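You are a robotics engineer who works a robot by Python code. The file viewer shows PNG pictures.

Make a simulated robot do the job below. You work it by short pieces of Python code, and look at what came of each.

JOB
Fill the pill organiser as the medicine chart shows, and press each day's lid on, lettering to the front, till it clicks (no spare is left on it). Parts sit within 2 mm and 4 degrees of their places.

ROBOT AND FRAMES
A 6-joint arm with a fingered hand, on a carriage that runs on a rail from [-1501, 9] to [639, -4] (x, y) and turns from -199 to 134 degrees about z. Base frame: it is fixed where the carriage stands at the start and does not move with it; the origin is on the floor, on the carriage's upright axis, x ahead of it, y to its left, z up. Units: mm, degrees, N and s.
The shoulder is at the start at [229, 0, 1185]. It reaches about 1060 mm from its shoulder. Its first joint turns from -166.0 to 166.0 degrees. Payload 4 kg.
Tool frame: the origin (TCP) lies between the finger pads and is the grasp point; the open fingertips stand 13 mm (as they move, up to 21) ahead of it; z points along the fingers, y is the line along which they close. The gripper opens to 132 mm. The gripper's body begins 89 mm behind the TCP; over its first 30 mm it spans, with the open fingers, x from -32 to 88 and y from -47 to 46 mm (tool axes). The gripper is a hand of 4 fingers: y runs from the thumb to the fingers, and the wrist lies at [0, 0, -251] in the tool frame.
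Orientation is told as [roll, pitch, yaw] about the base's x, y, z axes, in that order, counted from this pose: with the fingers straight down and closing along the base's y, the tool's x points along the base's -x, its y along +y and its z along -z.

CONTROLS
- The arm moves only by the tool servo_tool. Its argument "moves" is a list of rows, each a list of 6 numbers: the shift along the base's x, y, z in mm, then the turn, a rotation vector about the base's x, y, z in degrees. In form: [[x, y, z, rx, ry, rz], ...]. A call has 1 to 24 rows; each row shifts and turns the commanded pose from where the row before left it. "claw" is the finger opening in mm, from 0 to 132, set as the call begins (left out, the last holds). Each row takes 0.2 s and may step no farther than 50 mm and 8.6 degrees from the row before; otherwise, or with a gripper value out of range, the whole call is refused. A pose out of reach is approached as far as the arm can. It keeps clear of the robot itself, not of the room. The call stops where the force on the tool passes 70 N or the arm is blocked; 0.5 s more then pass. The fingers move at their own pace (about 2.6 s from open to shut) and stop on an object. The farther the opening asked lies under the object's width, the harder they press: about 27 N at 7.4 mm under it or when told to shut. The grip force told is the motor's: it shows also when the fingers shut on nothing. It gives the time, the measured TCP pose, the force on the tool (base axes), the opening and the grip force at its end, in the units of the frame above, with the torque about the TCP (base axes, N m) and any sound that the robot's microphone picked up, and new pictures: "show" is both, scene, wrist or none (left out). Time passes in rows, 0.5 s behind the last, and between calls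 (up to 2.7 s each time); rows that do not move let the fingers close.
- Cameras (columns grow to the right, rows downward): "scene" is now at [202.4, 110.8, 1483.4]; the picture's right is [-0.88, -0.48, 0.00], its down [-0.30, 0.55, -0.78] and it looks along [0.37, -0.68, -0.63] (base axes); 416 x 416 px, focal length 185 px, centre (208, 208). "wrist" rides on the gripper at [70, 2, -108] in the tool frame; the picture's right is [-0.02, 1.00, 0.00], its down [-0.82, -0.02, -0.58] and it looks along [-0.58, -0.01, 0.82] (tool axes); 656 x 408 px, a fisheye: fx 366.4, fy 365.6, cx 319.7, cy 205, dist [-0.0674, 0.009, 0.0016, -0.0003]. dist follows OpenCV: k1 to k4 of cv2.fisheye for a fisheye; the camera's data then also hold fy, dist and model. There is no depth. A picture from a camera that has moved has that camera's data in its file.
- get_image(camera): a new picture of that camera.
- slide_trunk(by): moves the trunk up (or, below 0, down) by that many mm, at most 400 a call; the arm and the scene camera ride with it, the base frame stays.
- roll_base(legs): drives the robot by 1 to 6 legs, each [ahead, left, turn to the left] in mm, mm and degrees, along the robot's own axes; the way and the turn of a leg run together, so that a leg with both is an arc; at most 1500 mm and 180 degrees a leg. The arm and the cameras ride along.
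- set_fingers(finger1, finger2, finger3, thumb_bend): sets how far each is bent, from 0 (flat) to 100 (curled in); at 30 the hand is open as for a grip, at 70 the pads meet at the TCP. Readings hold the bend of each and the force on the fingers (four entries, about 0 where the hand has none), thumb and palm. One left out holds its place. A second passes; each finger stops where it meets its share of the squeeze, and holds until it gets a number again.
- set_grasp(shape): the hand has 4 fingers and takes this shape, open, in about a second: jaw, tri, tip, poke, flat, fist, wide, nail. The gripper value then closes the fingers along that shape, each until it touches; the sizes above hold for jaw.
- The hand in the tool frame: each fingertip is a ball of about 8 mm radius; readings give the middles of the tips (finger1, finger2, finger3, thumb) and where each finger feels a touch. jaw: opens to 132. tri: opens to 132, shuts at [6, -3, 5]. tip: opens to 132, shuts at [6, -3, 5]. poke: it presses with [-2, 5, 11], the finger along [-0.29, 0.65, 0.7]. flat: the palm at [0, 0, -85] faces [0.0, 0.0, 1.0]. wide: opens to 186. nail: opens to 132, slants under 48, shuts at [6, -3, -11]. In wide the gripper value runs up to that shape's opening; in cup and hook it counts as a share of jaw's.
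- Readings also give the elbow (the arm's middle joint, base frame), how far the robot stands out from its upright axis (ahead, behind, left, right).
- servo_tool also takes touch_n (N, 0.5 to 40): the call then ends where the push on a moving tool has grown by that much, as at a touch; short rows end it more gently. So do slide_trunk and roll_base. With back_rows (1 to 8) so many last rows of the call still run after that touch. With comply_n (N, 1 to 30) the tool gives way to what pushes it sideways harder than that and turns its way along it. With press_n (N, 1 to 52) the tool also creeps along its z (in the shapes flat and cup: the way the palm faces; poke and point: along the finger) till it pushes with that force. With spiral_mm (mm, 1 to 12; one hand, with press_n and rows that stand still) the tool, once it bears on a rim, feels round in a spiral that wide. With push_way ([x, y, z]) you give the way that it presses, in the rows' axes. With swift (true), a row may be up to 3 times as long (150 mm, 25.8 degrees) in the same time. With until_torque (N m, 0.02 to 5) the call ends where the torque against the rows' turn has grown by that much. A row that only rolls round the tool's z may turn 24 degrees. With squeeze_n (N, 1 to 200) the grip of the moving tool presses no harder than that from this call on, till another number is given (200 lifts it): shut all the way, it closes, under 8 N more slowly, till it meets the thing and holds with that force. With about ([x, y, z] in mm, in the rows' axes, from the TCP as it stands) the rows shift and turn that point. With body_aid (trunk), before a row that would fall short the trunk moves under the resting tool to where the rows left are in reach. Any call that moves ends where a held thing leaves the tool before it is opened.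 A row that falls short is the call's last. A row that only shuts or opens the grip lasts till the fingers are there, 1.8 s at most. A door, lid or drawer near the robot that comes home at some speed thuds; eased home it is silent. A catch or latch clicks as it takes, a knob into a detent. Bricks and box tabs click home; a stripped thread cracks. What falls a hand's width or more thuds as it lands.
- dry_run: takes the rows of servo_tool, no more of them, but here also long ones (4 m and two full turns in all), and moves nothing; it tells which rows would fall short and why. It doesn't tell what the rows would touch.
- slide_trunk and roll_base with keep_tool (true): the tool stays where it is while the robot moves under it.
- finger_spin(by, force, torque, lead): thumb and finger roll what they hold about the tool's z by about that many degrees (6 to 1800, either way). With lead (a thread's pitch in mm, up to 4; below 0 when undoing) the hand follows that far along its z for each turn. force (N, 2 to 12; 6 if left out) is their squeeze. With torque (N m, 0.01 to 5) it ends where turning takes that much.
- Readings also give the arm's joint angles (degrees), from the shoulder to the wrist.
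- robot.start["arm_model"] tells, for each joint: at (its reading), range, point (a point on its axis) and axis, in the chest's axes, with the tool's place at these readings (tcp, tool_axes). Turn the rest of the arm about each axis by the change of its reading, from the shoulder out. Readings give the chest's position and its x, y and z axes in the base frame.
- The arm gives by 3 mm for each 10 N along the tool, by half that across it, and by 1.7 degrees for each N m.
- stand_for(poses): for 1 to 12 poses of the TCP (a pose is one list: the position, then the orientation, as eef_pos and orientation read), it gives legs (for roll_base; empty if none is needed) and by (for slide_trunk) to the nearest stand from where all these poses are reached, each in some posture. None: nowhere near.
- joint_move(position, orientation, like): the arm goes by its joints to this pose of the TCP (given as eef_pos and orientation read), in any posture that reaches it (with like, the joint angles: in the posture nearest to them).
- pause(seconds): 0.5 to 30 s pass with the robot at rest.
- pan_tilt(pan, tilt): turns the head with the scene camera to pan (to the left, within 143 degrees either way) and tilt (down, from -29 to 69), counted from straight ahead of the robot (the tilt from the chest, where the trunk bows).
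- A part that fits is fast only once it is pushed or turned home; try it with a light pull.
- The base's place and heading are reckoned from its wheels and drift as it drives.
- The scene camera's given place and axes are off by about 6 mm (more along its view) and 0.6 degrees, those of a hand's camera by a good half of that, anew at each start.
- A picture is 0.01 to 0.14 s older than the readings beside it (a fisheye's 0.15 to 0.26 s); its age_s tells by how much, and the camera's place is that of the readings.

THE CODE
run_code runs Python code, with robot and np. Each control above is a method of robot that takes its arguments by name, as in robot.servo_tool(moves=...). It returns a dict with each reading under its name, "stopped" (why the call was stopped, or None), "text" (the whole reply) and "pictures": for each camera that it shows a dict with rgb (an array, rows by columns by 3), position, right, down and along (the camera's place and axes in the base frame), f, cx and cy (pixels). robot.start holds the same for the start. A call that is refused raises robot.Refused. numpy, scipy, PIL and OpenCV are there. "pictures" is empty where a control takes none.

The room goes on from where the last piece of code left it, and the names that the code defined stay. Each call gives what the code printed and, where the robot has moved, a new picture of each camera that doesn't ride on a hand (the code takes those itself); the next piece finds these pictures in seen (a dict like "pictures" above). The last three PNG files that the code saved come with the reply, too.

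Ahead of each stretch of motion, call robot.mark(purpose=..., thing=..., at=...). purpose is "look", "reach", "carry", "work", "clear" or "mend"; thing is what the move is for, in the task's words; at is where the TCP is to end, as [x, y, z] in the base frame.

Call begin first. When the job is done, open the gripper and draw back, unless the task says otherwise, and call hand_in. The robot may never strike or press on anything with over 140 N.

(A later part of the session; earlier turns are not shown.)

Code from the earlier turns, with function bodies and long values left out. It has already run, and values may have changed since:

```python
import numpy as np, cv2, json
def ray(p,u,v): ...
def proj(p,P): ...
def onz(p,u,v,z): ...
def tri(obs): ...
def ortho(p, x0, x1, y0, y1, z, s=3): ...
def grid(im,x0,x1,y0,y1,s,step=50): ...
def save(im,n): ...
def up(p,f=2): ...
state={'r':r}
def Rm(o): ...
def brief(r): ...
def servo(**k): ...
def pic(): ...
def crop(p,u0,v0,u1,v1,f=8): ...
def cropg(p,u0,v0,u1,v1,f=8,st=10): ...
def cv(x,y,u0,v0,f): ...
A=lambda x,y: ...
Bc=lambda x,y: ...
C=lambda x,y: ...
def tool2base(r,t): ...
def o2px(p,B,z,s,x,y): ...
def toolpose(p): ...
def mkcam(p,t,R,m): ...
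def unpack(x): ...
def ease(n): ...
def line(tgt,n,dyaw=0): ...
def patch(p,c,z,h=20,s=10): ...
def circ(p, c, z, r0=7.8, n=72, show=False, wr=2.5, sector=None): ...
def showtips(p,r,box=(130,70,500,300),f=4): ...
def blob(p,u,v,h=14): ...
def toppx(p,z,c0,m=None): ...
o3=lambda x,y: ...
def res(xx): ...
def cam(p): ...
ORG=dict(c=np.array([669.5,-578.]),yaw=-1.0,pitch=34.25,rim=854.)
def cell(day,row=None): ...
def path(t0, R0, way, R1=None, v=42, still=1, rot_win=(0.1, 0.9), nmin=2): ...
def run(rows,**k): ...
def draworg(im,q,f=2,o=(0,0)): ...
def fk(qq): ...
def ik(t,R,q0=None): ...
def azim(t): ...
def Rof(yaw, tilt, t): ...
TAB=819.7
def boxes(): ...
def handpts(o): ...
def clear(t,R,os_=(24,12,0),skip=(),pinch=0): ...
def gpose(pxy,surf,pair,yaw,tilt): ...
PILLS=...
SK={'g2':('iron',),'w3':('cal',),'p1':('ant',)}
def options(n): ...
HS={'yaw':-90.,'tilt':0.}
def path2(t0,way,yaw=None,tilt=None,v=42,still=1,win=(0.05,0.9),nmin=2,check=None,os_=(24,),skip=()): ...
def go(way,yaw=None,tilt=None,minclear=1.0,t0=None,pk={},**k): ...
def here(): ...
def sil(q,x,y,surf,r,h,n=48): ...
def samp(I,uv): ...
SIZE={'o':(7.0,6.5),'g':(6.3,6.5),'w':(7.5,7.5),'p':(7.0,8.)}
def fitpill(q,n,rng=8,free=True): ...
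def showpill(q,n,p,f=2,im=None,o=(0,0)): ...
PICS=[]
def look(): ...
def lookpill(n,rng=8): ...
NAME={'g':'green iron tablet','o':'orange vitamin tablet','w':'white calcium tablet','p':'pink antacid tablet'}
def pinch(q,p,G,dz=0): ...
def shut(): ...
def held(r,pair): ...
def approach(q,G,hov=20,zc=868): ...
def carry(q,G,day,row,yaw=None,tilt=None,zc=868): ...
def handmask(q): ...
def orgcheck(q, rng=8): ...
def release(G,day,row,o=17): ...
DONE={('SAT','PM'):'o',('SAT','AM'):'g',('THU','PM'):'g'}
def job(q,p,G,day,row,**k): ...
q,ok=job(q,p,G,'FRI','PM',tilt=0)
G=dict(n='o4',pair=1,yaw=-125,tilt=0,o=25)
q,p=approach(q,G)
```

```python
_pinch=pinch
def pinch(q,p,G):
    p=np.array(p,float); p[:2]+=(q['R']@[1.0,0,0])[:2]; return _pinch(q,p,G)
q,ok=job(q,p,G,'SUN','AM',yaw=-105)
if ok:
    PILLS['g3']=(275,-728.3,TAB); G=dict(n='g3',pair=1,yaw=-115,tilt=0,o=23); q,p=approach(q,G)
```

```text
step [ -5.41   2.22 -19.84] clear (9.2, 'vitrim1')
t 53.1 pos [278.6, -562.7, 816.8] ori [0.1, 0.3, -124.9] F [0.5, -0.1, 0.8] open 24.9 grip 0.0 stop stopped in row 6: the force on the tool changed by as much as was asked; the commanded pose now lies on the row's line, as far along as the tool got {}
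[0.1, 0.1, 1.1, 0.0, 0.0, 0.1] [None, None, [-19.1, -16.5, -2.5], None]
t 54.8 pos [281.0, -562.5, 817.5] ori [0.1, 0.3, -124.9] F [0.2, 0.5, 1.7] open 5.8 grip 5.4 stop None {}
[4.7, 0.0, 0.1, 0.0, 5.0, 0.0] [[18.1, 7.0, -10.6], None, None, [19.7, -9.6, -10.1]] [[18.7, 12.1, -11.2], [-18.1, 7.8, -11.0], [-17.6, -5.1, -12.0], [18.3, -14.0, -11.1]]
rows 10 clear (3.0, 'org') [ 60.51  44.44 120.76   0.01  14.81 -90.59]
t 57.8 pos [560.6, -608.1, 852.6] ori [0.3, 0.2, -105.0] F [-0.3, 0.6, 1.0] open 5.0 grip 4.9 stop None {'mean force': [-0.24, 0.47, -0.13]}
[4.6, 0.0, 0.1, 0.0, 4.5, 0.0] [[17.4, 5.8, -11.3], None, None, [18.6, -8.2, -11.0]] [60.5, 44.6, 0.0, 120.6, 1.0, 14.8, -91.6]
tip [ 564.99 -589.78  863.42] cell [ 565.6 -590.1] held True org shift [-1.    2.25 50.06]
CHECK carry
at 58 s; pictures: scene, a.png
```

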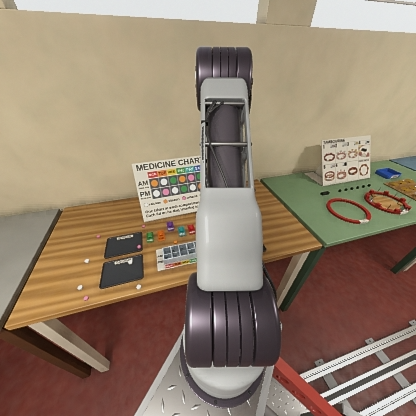

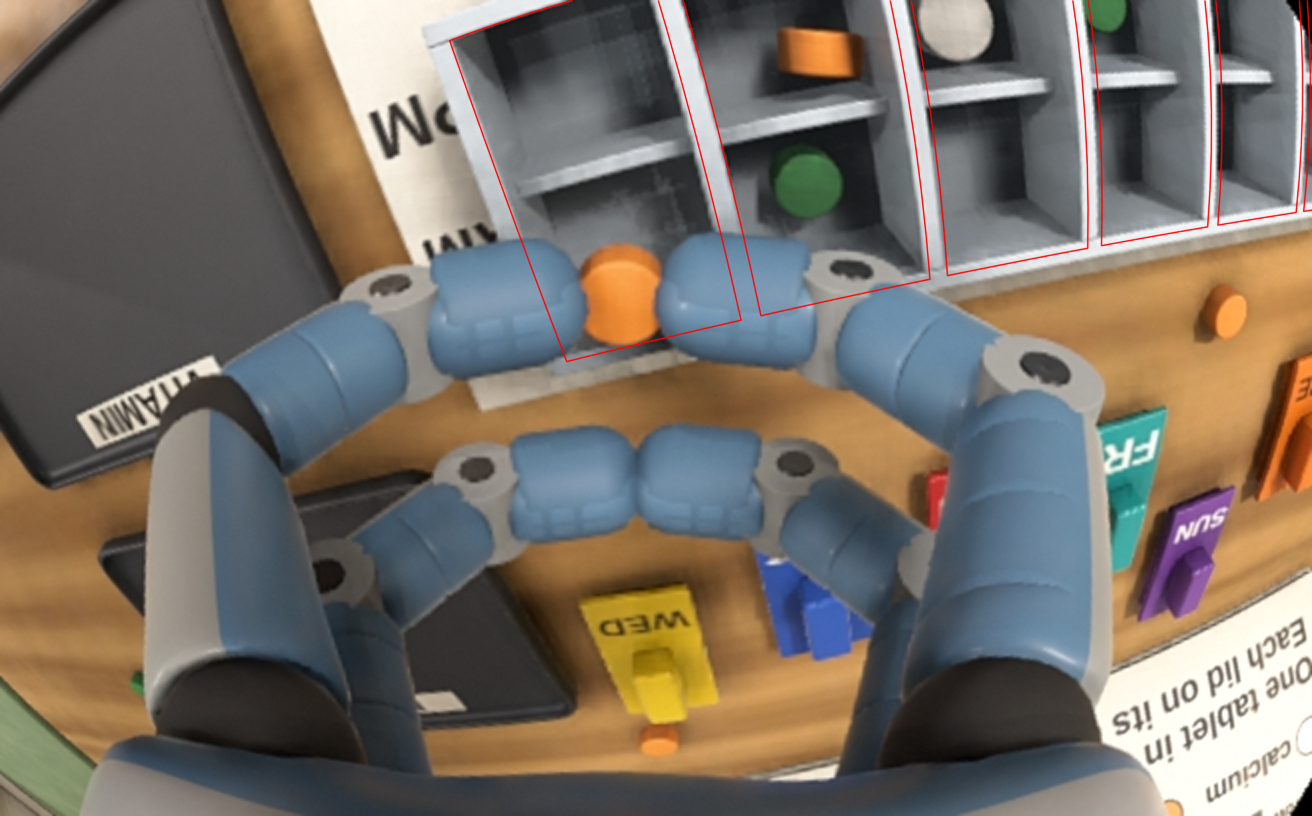

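```python
q=release(G,'SUN','AM',17); DONE[('SUN','AM')]='o'
PILLS['g3']=(275,-728.3,TAB); G=dict(n='g3',pair=1,yaw=-115,tilt=0,o=23); q,p=approach(q,G)
```

```text
t 59.2 pos [560.4, -608.1, 852.8] ori [0.3, 0.2, -105.0] F [0.6, -0.3, -0.4] open 16.3 grip 0.1 stop None {'mean force': [0.21, -0.12, -0.07]}
[  80.66   69.53   63.37    0.     47.1  -100.73]
rows 11 clear (2.9, 'org')
t 62.0 pos [268.0, -746.7, 837.1] ori [0.0, 0.5, -114.8] F [0.1, -0.1, -0.1] open 22.4 grip 0.1 stop None {'mean force': [-0.12, -0.06, -0.47]}
[80.5, 67.7, 0.0, 63.9, 0.0, 48.8, -100.8]
g3 fit [ 274.28 -729.75    6.41    6.  ] -5.49 was (275, -728.3, 819.7)
at 62 s; pictures: scene, b.png, w.png
```

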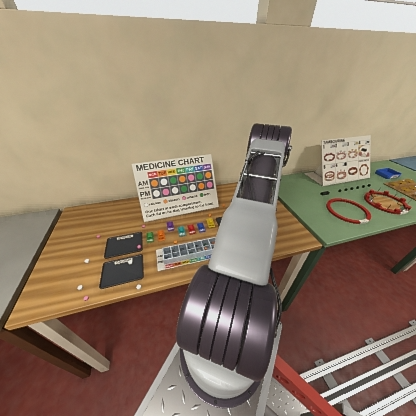

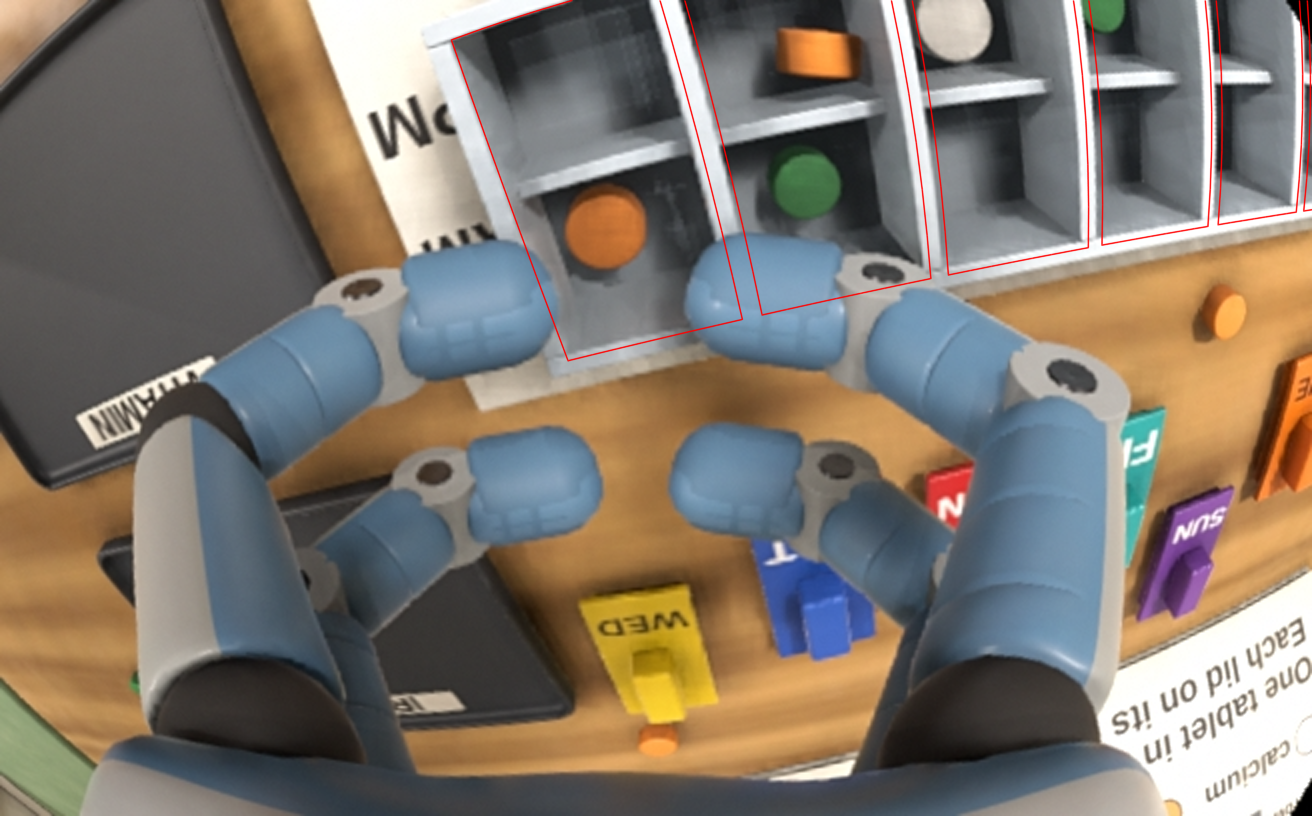

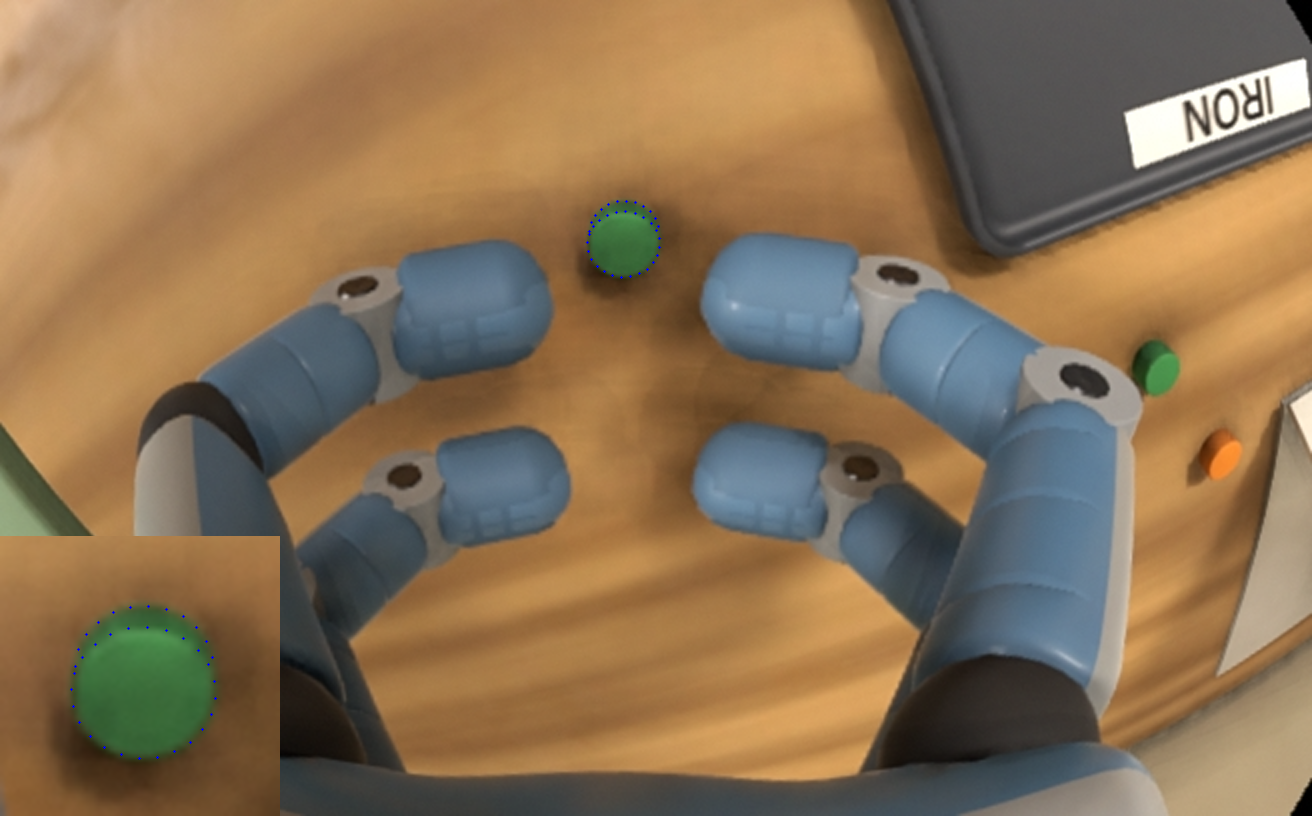

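```python
def job(q,p,G,day,row,**k):
    r,t=pinch(q,p,G)
    if not r['stopped'] or r['eef_pos'][2]>t[2]+2.6:
        q=look(); save(up(q),'a.png'); print('CHECK touch',t); return q,False
    r=shut(); q=look()
    if not held(r,G['pair']):
        save(up(q),'a.png'); print('CHECK grip'); return q,False
    r,q=carry(q,G,day,row,**k)
    e=orgcheck(q); tip=q['t']+q['R']@[G['px'],0,-11]
    if not (held(r,G['pair']) and e[2]>25 and np.abs(tip[:2]-cell(day,row)-e[:2]).max()<3.5 and np.abs(e[:2]).max()<3.1): print('CHECK carry'); return q,False
    q=release(G,day,row,18 if G['n'][0]=='w' else 17); DONE[(day,row)]=G['n'][0]; return q,True
q,ok=job(q,p,G,'WED','AM',yaw=-88)
if ok:
    print(fitpill(cam(PICS[-2]),'o2'))
    G=dict(n='o2',pair=1,yaw=-85,tilt=18,o=25)
    t,R=gpose(PILLS['o2'][:2],TAB,1,-85,18); robot.mark(purpose='reach',thing=NAME['o'],at=list(map(float,t)))
    r=go([q['t']+[2,-10,14],[t[0],t[1]+6,872],t+[0,0,20]],-85,18,t0=q['t'],claw=25); brief(r); print(r['joint angles'])
    q,p=lookpill('o2')
```

```text
step [ -0.48   0.68 -20.19] clear (19.6, 'ironrim1')
t 63.9 pos [268.1, -745.4, 816.5] ori [-0.1, 0.3, -114.7] F [0.2, -0.2, 1.1] open 22.9 grip 0.1 stop stopped in row 6: the force on the tool changed by as much as was asked; the commanded pose now lies on the row's line, as far along as the tool got {}
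[0.0, 0.8, 0.6, 0.0, 0.1, 0.0] [None, [-20.4, 16.6, -3.4], [-19.3, -16.8, -4.1], None]
t 65.3 pos [267.0, -744.5, 815.8] ori [-0.1, 0.5, -114.8] F [-0.1, 0.0, 1.4] open 6.1 grip 4.9 stop None {}
[4.4, 0.0, 0.0, 0.1, 4.2, 0.0] [[18.6, 5.6, -9.7], None, None, [19.6, -8.0, -9.7]] [[17.7, 10.3, -11.8], [-18.5, 6.4, -12.6], [-18.4, -5.7, -11.9], [17.8, -13.1, -11.5]]
rows 14 clear (3.0, 'org') [ 42.5   43.79 123.04   0.01  13.18 -89.58]
t 69.0 pos [702.5, -611.0, 854.8] ori [0.3, 0.3, -87.9] F [-0.4, -0.3, 0.0] open 4.4 grip 2.8 stop None {'mean force': [0.15, -0.01, 0.17]}
[3.0, 0.0, 0.0, 0.0, 3.0, 0.0] [[19.6, 5.6, -9.4], None, None, [19.1, -7.0, -10.5]] [42.7, 43.8, 0.0, 122.9, 1.2, 13.6, -90.9]
tip [ 701.37 -592.57  866.17] cell [ 702.58 -592.5 ] held True org shift [-0.25  0.   43.94]
t 70.4 pos [702.4, -611.1, 854.9] ori [0.3, 0.3, -87.9] F [0.6, -0.4, -0.2] open 16.5 grip 0.1 stop None {'mean force': [-0.19, 0.15, -0.02]}
(array([ 727.31, -654.45,    7.33,    6.46]), np.float64(-3.039810397105512))
rows 4 clear (6.8, 'org')
t 71.7 pos [727.4, -677.8, 842.5] ori [0.0, -17.7, -85.0] F [0.2, -0.6, 0.5] open 23.1 grip 0.0 stop None {'mean force': [0.14, -0.69, 0.22]}
[40.0, 46.6, 0.0, 124.0, -0.3, -8.3, -89.9]
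o2 fit [ 727.77 -656.61    7.39    6.58] -5.15 was (726, -656, 819.7)
at 72 s; pictures: scene, a.png, b.png, w.png
```

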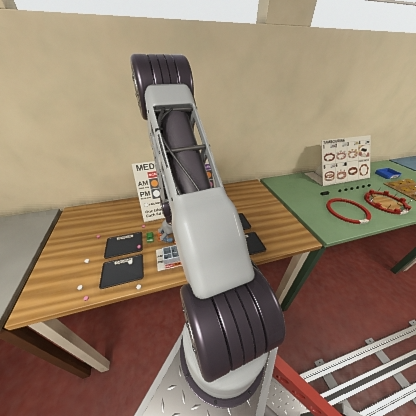

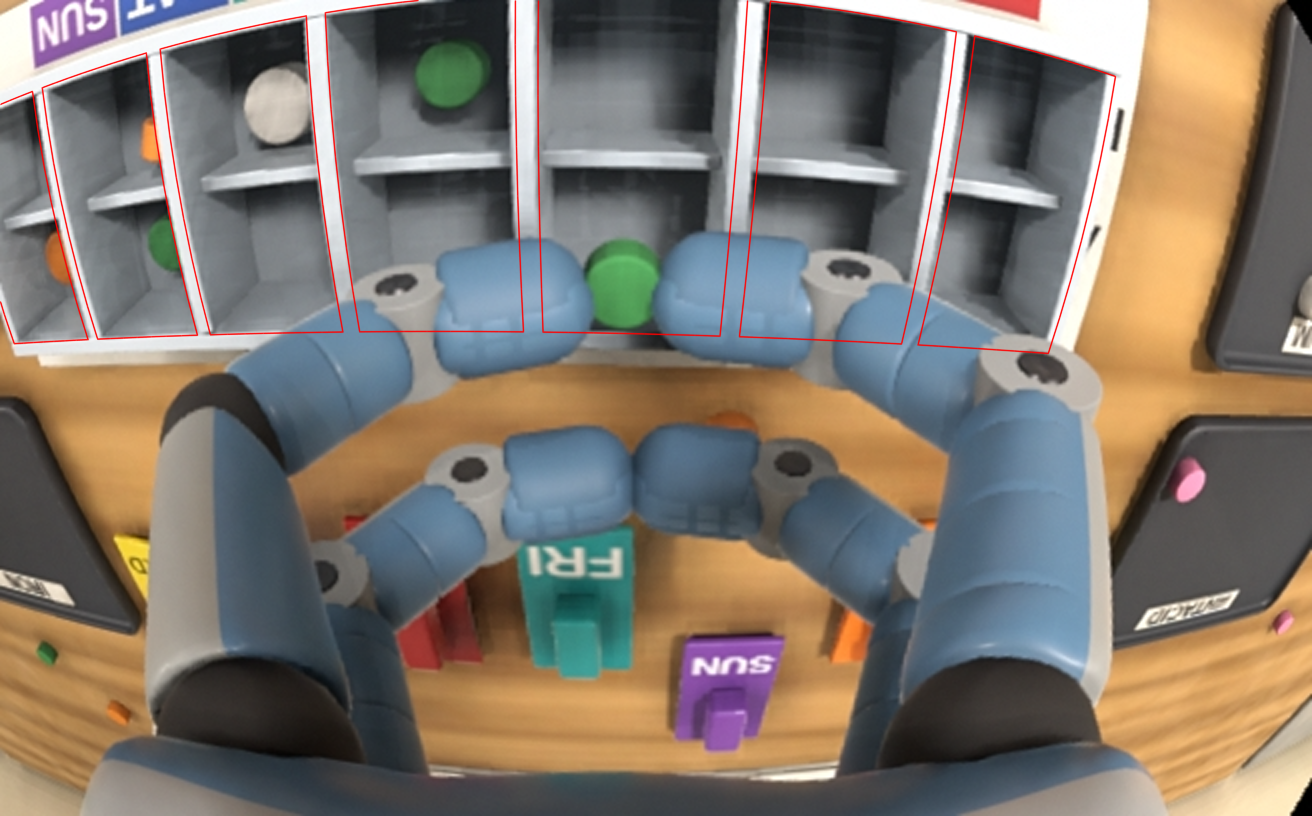

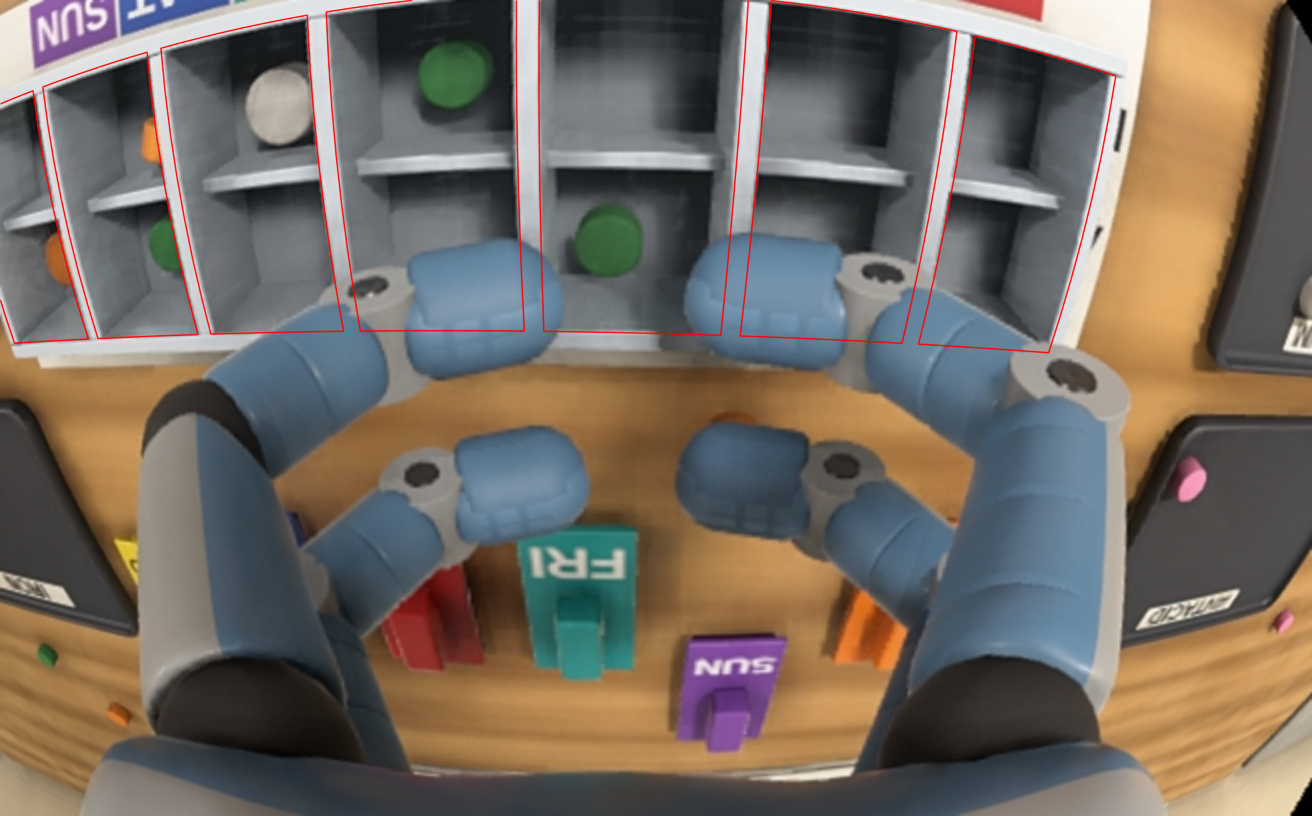

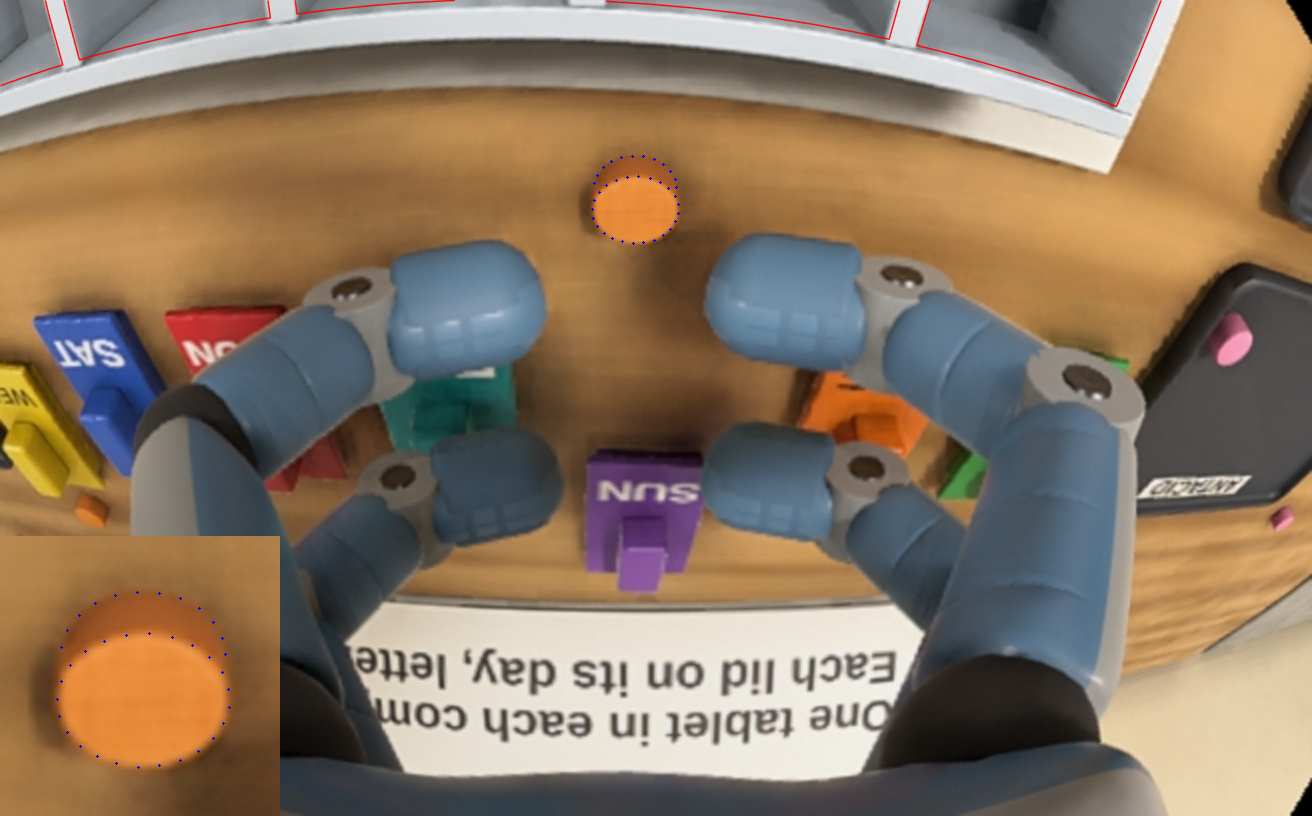

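```python
qo2=q
q,ok=job(q,p,G,'THU','AM',yaw=-92)
B5=(380,900,-900,-660)
ims=[]
for pp in PICS:
    c=cam(pp)
    if np.linalg.norm(c['t']-[582.8,-672.5,842.5])<3 or np.linalg.norm(c['t']-[438.7,-675.3,837.8])<3: ims.append(grid(ortho(c,*B5,TAB,2.5),*B5,2.5,20))
save(np.vstack(ims[:2]),'c.png')
```

```text
step [  1.59   0.9  -19.79] clear (4.9, 'FRI')
t 73.5 pos [729.1, -676.0, 823.7] ori [0.0, -17.7, -85.0] F [-0.8, -0.4, 1.0] open 23.4 grip 0.1 stop stopped in row 6: the force on the tool changed by as much as was asked; the commanded pose now lies on the row's line, as far along as the tool got {}
[0.4, 0.0, 0.0, 0.0, 0.7, 0.1] [[23.5, 14.6, -3.6], None, None, [22.5, -14.9, -4.0]]
t 74.8 pos [730.4, -676.2, 824.9] ori [0.0, -17.6, -85.0] F [-0.2, -0.1, 3.4] open 7.4 grip 4.7 stop None {}
[1.7, 0.1, 0.1, 0.0, 2.4, 0.0] [[22.2, 8.4, -5.2], None, None, [23.0, -9.1, -4.9]] [[18.3, 15.1, -11.6], [-18.8, 7.4, -10.6], [-18.0, -6.7, -10.2], [16.7, -14.6, -10.9]]
rows 6 clear (3.0, 'org') [ 47.07  41.98 134.81  -0.02 -14.79 -90.11]
t 76.9 pos [667.1, -617.0, 859.2] ori [-0.2, -17.8, -91.8] F [-0.2, 0.0, 0.2] open 4.8 grip 5.1 stop None {'mean force': [0.04, 0.14, 0.41]}
[4.6, 0.0, 0.1, 0.0, 4.7, 0.1] [[20.4, 6.8, -8.6], None, None, [19.7, -7.2, -10.3]] [47.0, 42.2, 0.0, 134.7, 0.3, -14.7, -90.5]
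tip [ 667.79 -592.7   862.63] cell [ 668.33 -591.9 ] held True org shift [ 0.   -1.5  55.76]
t 78.4 pos [667.3, -616.9, 859.6] ori [-0.2, -17.8, -91.8] F [0.0, 0.0, 2.1] open 20.6 grip 1.0 stop None {'mean force': [-0.39, 0.0, 0.81]}
at 78 s; pictures: scene, a.png, b.png, c.png
```

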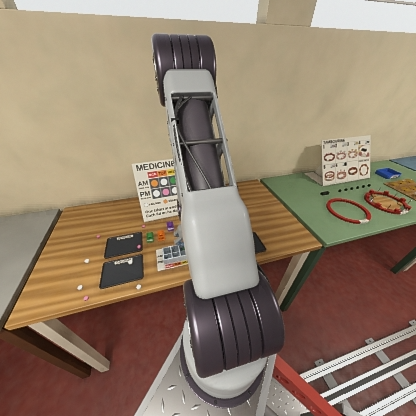

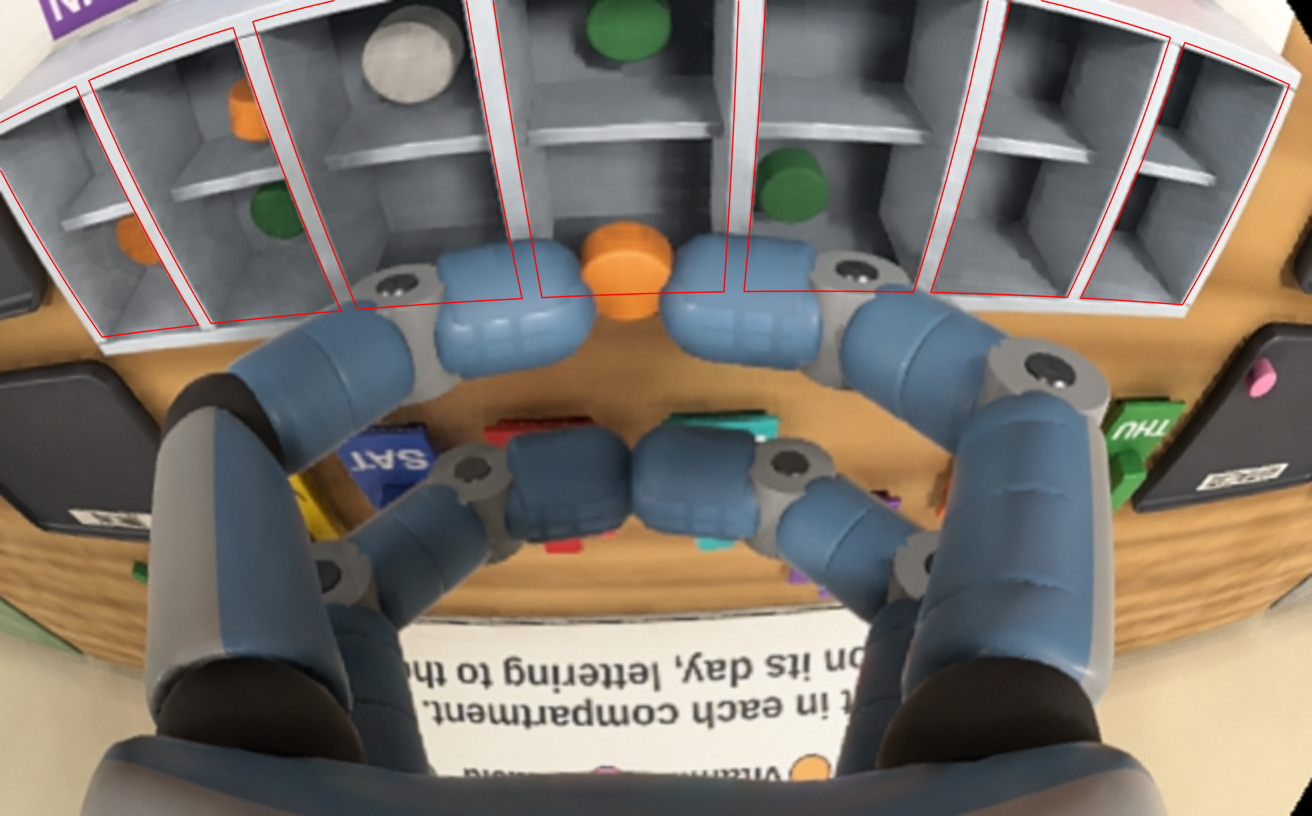

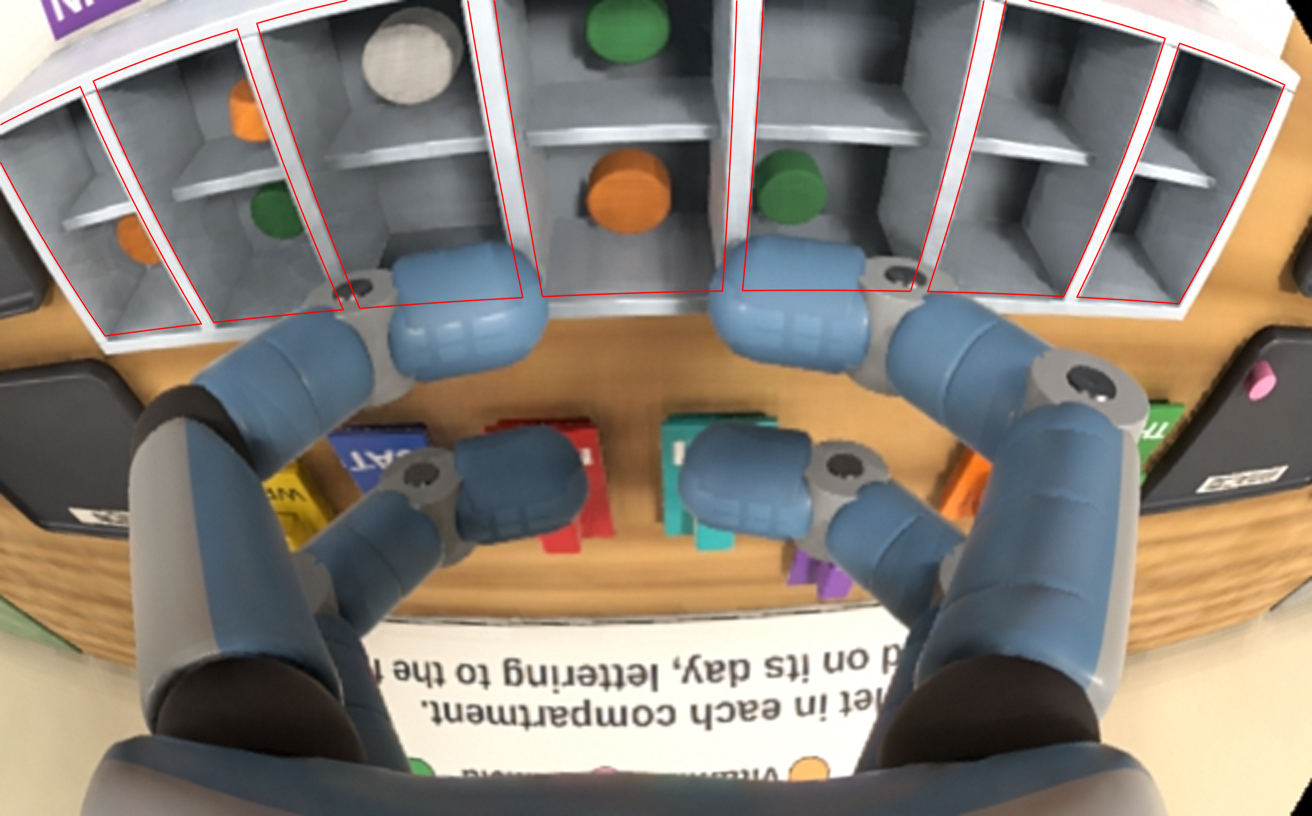

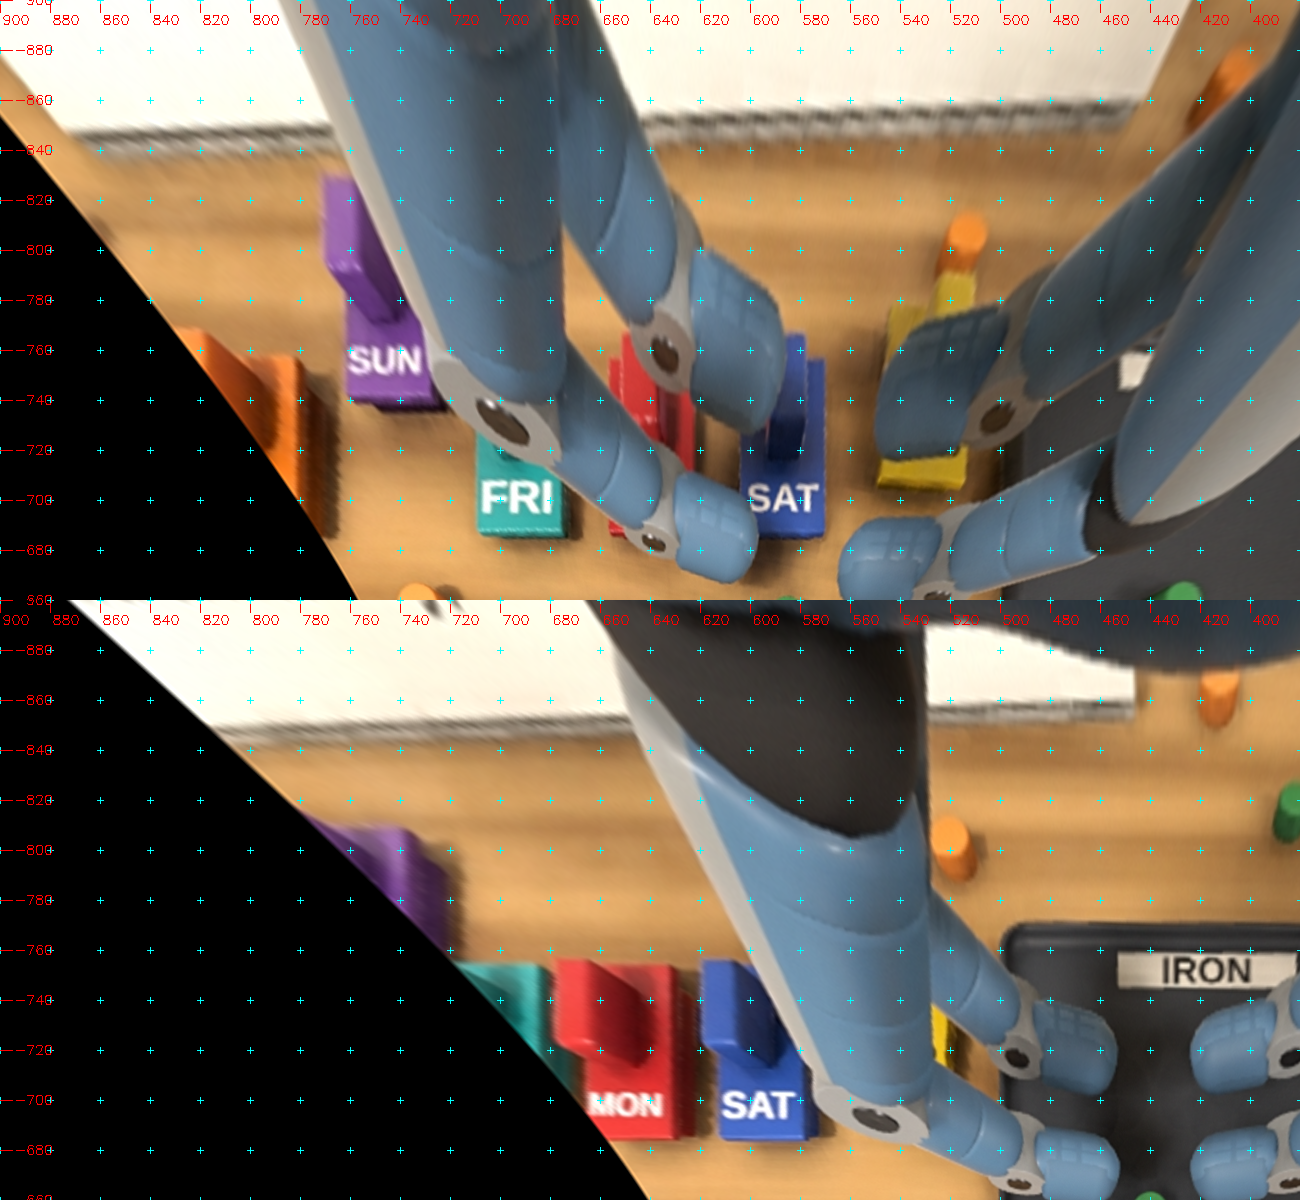

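```python
_boxes=boxes
def boxes():
    b=_boxes(); b['chart']=(655,-900,212,55,850,1.9); b['chart2']=(655,-910,212,55,900,1.9); b['chart3']=(655,-925,212,55,1100,1.9); return b
def shut():
    r=servo(moves=[[0]*6],claw=0,squeeze_n=5,press_n=3,push_way=[0,0,-1])
    if not max(min(r['finger forces'][0],r['finger forces'][4]),min(r['finger forces'][1:3]))>3.2:
        r=servo(moves=[[0]*6],press_n=3,push_way=[0,0,-1])
    brief(r); print(r['finger forces'],r.get('touch')); return r
for y_ in (-90,-95,-100):
    t,R=gpose(PILLS['o3'][:2],TAB,1,y_,0); print(y_,clear(t,R),ik(t,R))
G=dict(n='o3',pair=1,yaw=-90,tilt=0,o=25)
t,R=gpose(PILLS['o3'][:2],TAB,1,-90,0); robot.mark(purpose='reach',thing=NAME['o'],at=list(map(float,t)))
r=go([q['t']+[-8,-10,14],[t[0]+3,t[1]+6,868],t+[0,0,20]],-90,0,t0=q['t'],claw=25,pk=dict(win=(.05,.75))); brief(r); print(r['joint angles'])
q,p=lookpill('o3')
```

```text
-90 (7.9, 'chart') [  59.5    64.15   76.35    0.     39.5  -104.57]
-95 (4.0, 'chart') [ 59.63  64.19  76.26   0.    39.55 -99.7 ]
-100 (0.4, 'chart') [ 59.76  64.21  76.21   0.    39.58 -94.83]
rows 9 clear (4.7, 'org')
t 80.8 pos [514.4, -811.7, 836.3] ori [0.1, 0.1, -90.0] F [-0.1, 0.5, 0.4] open 24.6 grip 0.0 stop None {'mean force': [0.3, -0.11, 0.13]}
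[59.5, 62.2, 0.0, 77.1, 0.2, 40.7, -104.8]
o3 fit [ 516.21 -795.95    7.39    5.88] -5.76 was (516, -794.6, 819.7)
at 81 s; pictures: scene, w.png
```

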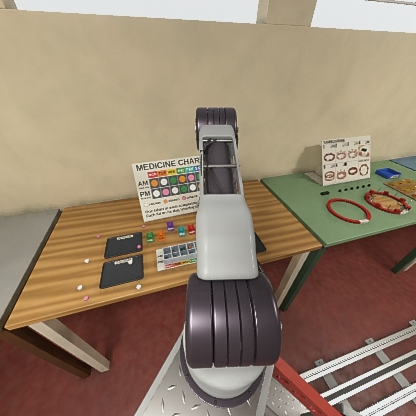

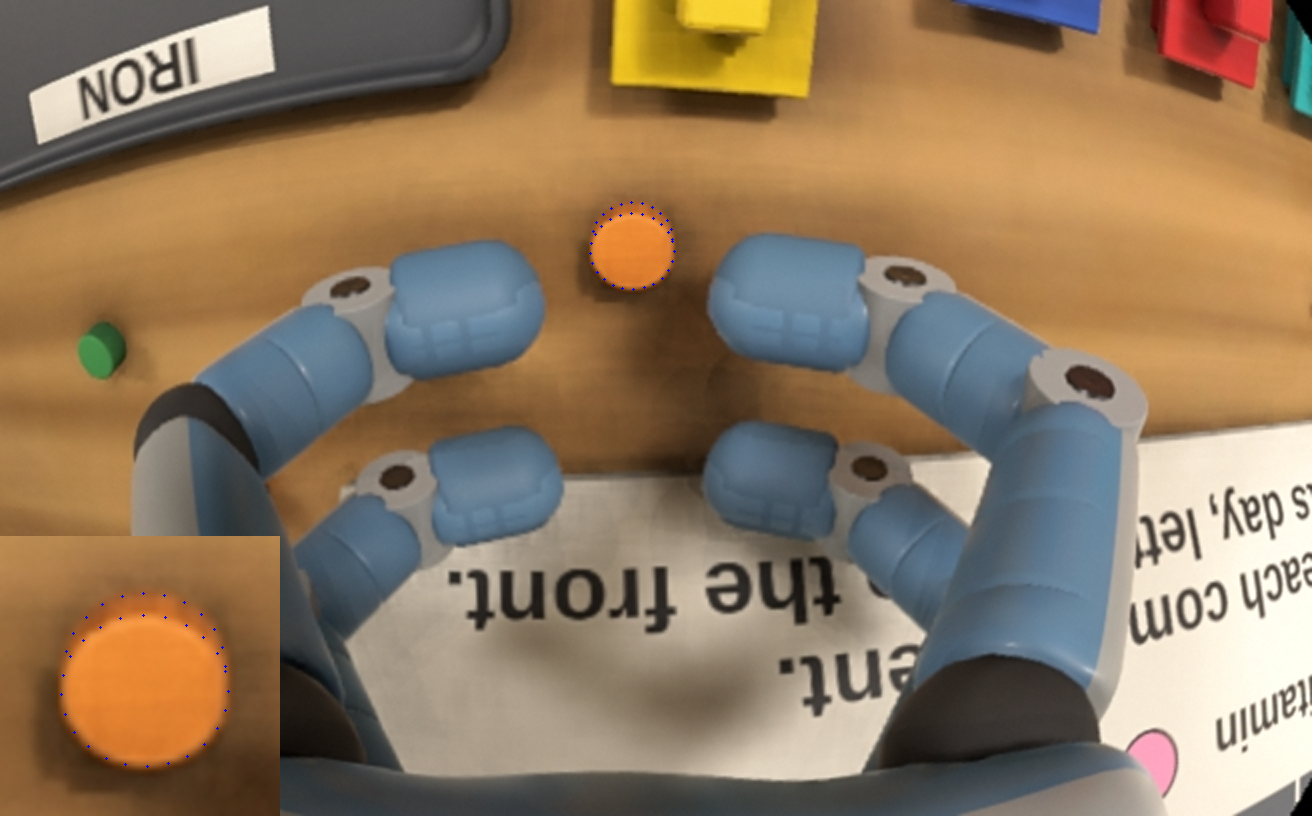

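```python
def carry(q,G,day,row,yaw=None,tilt=None,zc=868):
    n=G['n']; c=cell(day,row); yaw=HS['yaw'] if yaw is None else yaw; tilt=HS['tilt'] if tilt is None else tilt
    tc=state['r'].get('touch'); a,b=(tc[0],tc[3]) if G['pair']==1 else (tc[1],tc[2]); G['px']=float(np.clip((a[0]+b[0])/2,18*G['pair']-2.5,18*G['pair']+2.5))
    T,R=gpose(c,ORG['rim']+3+abs(tilt)*.15,G['pair'],yaw,tilt); T[:2]-=(R@[G['px']-18*G['pair'],0,0])[:2]; t0=q['t']
    robot.mark(purpose='carry',thing=NAME[n[0]]+' to %s %s'%(day,row),at=list(map(float,T)))
    z=max(T[2]+10,zc); d=T[:2]-t0[:2]; L=np.linalg.norm(d); t1=t0+[0,0,12]
    for lead in (min(40,L*.2),min(20,L*.1),0):
        rows,info=path2(t1,[np.r_[t0[:2]+d/L*lead,z+min(L*.04,12)],np.r_[T[:2]-d/L*min(L*.15,20),z],T],yaw,tilt,os_=(12,0),win=(.15,.9),skip=SK.get(n,()))
        cl=min(clear(a+(b-a)*u,Rr,(12,0),SK.get(n,())) for a,b,Rr in zip(info['pts'][:-3],info['pts'][1:-2],info['Rs'][1:-2]) for u in (.25,.5,.75,1))
        if cl[0]>7: break
    print('rows',info['n'],'lead',lead,'clear',cl,info['clear'],ik(T,R)); assert info['clear'][0]>0.5
    r=run([[0,0,4,0,0,0],[0,0,8,0,0,0]]+rows); HS['yaw']=yaw; HS['tilt']=tilt
    brief(r); print(r['finger forces'],r.get('touch'),r['joint angles'])
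    q=look(); tip=q['t']+q['R']@[G['px'],0,-11]; e=orgcheck(q); print('tip',tip,'cell',c,'held',held(r,G['pair']),'org shift',e)
    save(draworg(up(q),q),'a.png'); return r,q
q,ok=job(q,p,G,'MON','AM')
B6=(820,1150,-860,-440); save(grid(ortho(q,*B6,829,2.5),*B6,2.5,20),'c.png')
for nn in ('w3','p1','p2'): print(nn,fitpill(q,nn))
```

```text
step [  0.92  -0.49 -18.62] clear (7.5, 'chart')
t 82.7 pos [517.4, -812.4, 816.4] ori [0.0, 0.0, -90.0] F [0.3, -0.1, -0.6] open 25.0 grip 0.1 stop stopped in row 6: the force on the tool changed by as much as was asked; the commanded pose now lies on the row's line, as far along as the tool got {}
[0.1, 0.2, 0.1, 0.1, 0.5, 0.0] [None, None, None, [18.1, -19.9, -2.5]]
t 84.5 pos [516.3, -813.0, 816.5] ori [0.1, 0.0, -90.0] F [0.3, -0.1, 3.5] open 5.7 grip 5.2 stop None {}
[6.0, 0.0, 0.0, 0.0, 5.7, 0.0] [[18.2, 8.1, -8.9], None, None, [19.0, -8.6, -9.8]]
rows 11 lead 40 clear (8.6, 'chart') (3.0, 'org') [ 33.95  44.21 121.55   0.02  14.24 -79.04]
t 87.6 pos [771.5, -612.1, 854.4] ori [0.1, 0.4, -90.0] F [-0.8, -0.1, -0.7] open 5.3 grip 2.6 stop None {'mean force': [-0.13, 0.05, -0.41]}
[3.0, 0.0, 0.0, 0.0, 2.9, 0.0] [[18.5, 5.5, -11.3], None, None, [20.9, -7.1, -11.5]] [33.8, 44.4, 0.0, 121.3, 0.8, 14.6, -79.7]
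tip [ 771.39 -593.44  865.1 ] cell [ 771.07 -593.69] held True org shift [-0.5   0.   51.03]
t 89.0 pos [771.3, -612.4, 854.5] ori [0.2, 0.4, -90.0] F [0.4, -0.2, 0.0] open 16.3 grip 0.2 stop None {'mean force': [0.13, 0.14, 0.25]}
w3 (array([ 925.65, -596.24,    8.12,    6.6 ]), np.float64(-6.232525388512361))
p1 (array([ 903.67, -668.44,    7.22,    6.94]), np.float64(-1.8279301461880533))
p2 (array([ 865.77, -802.67,    5.47,    7.15]), np.float64(-3.6432597369478117))
at 89 s; pictures: scene, a.png, b.png, c.png
```

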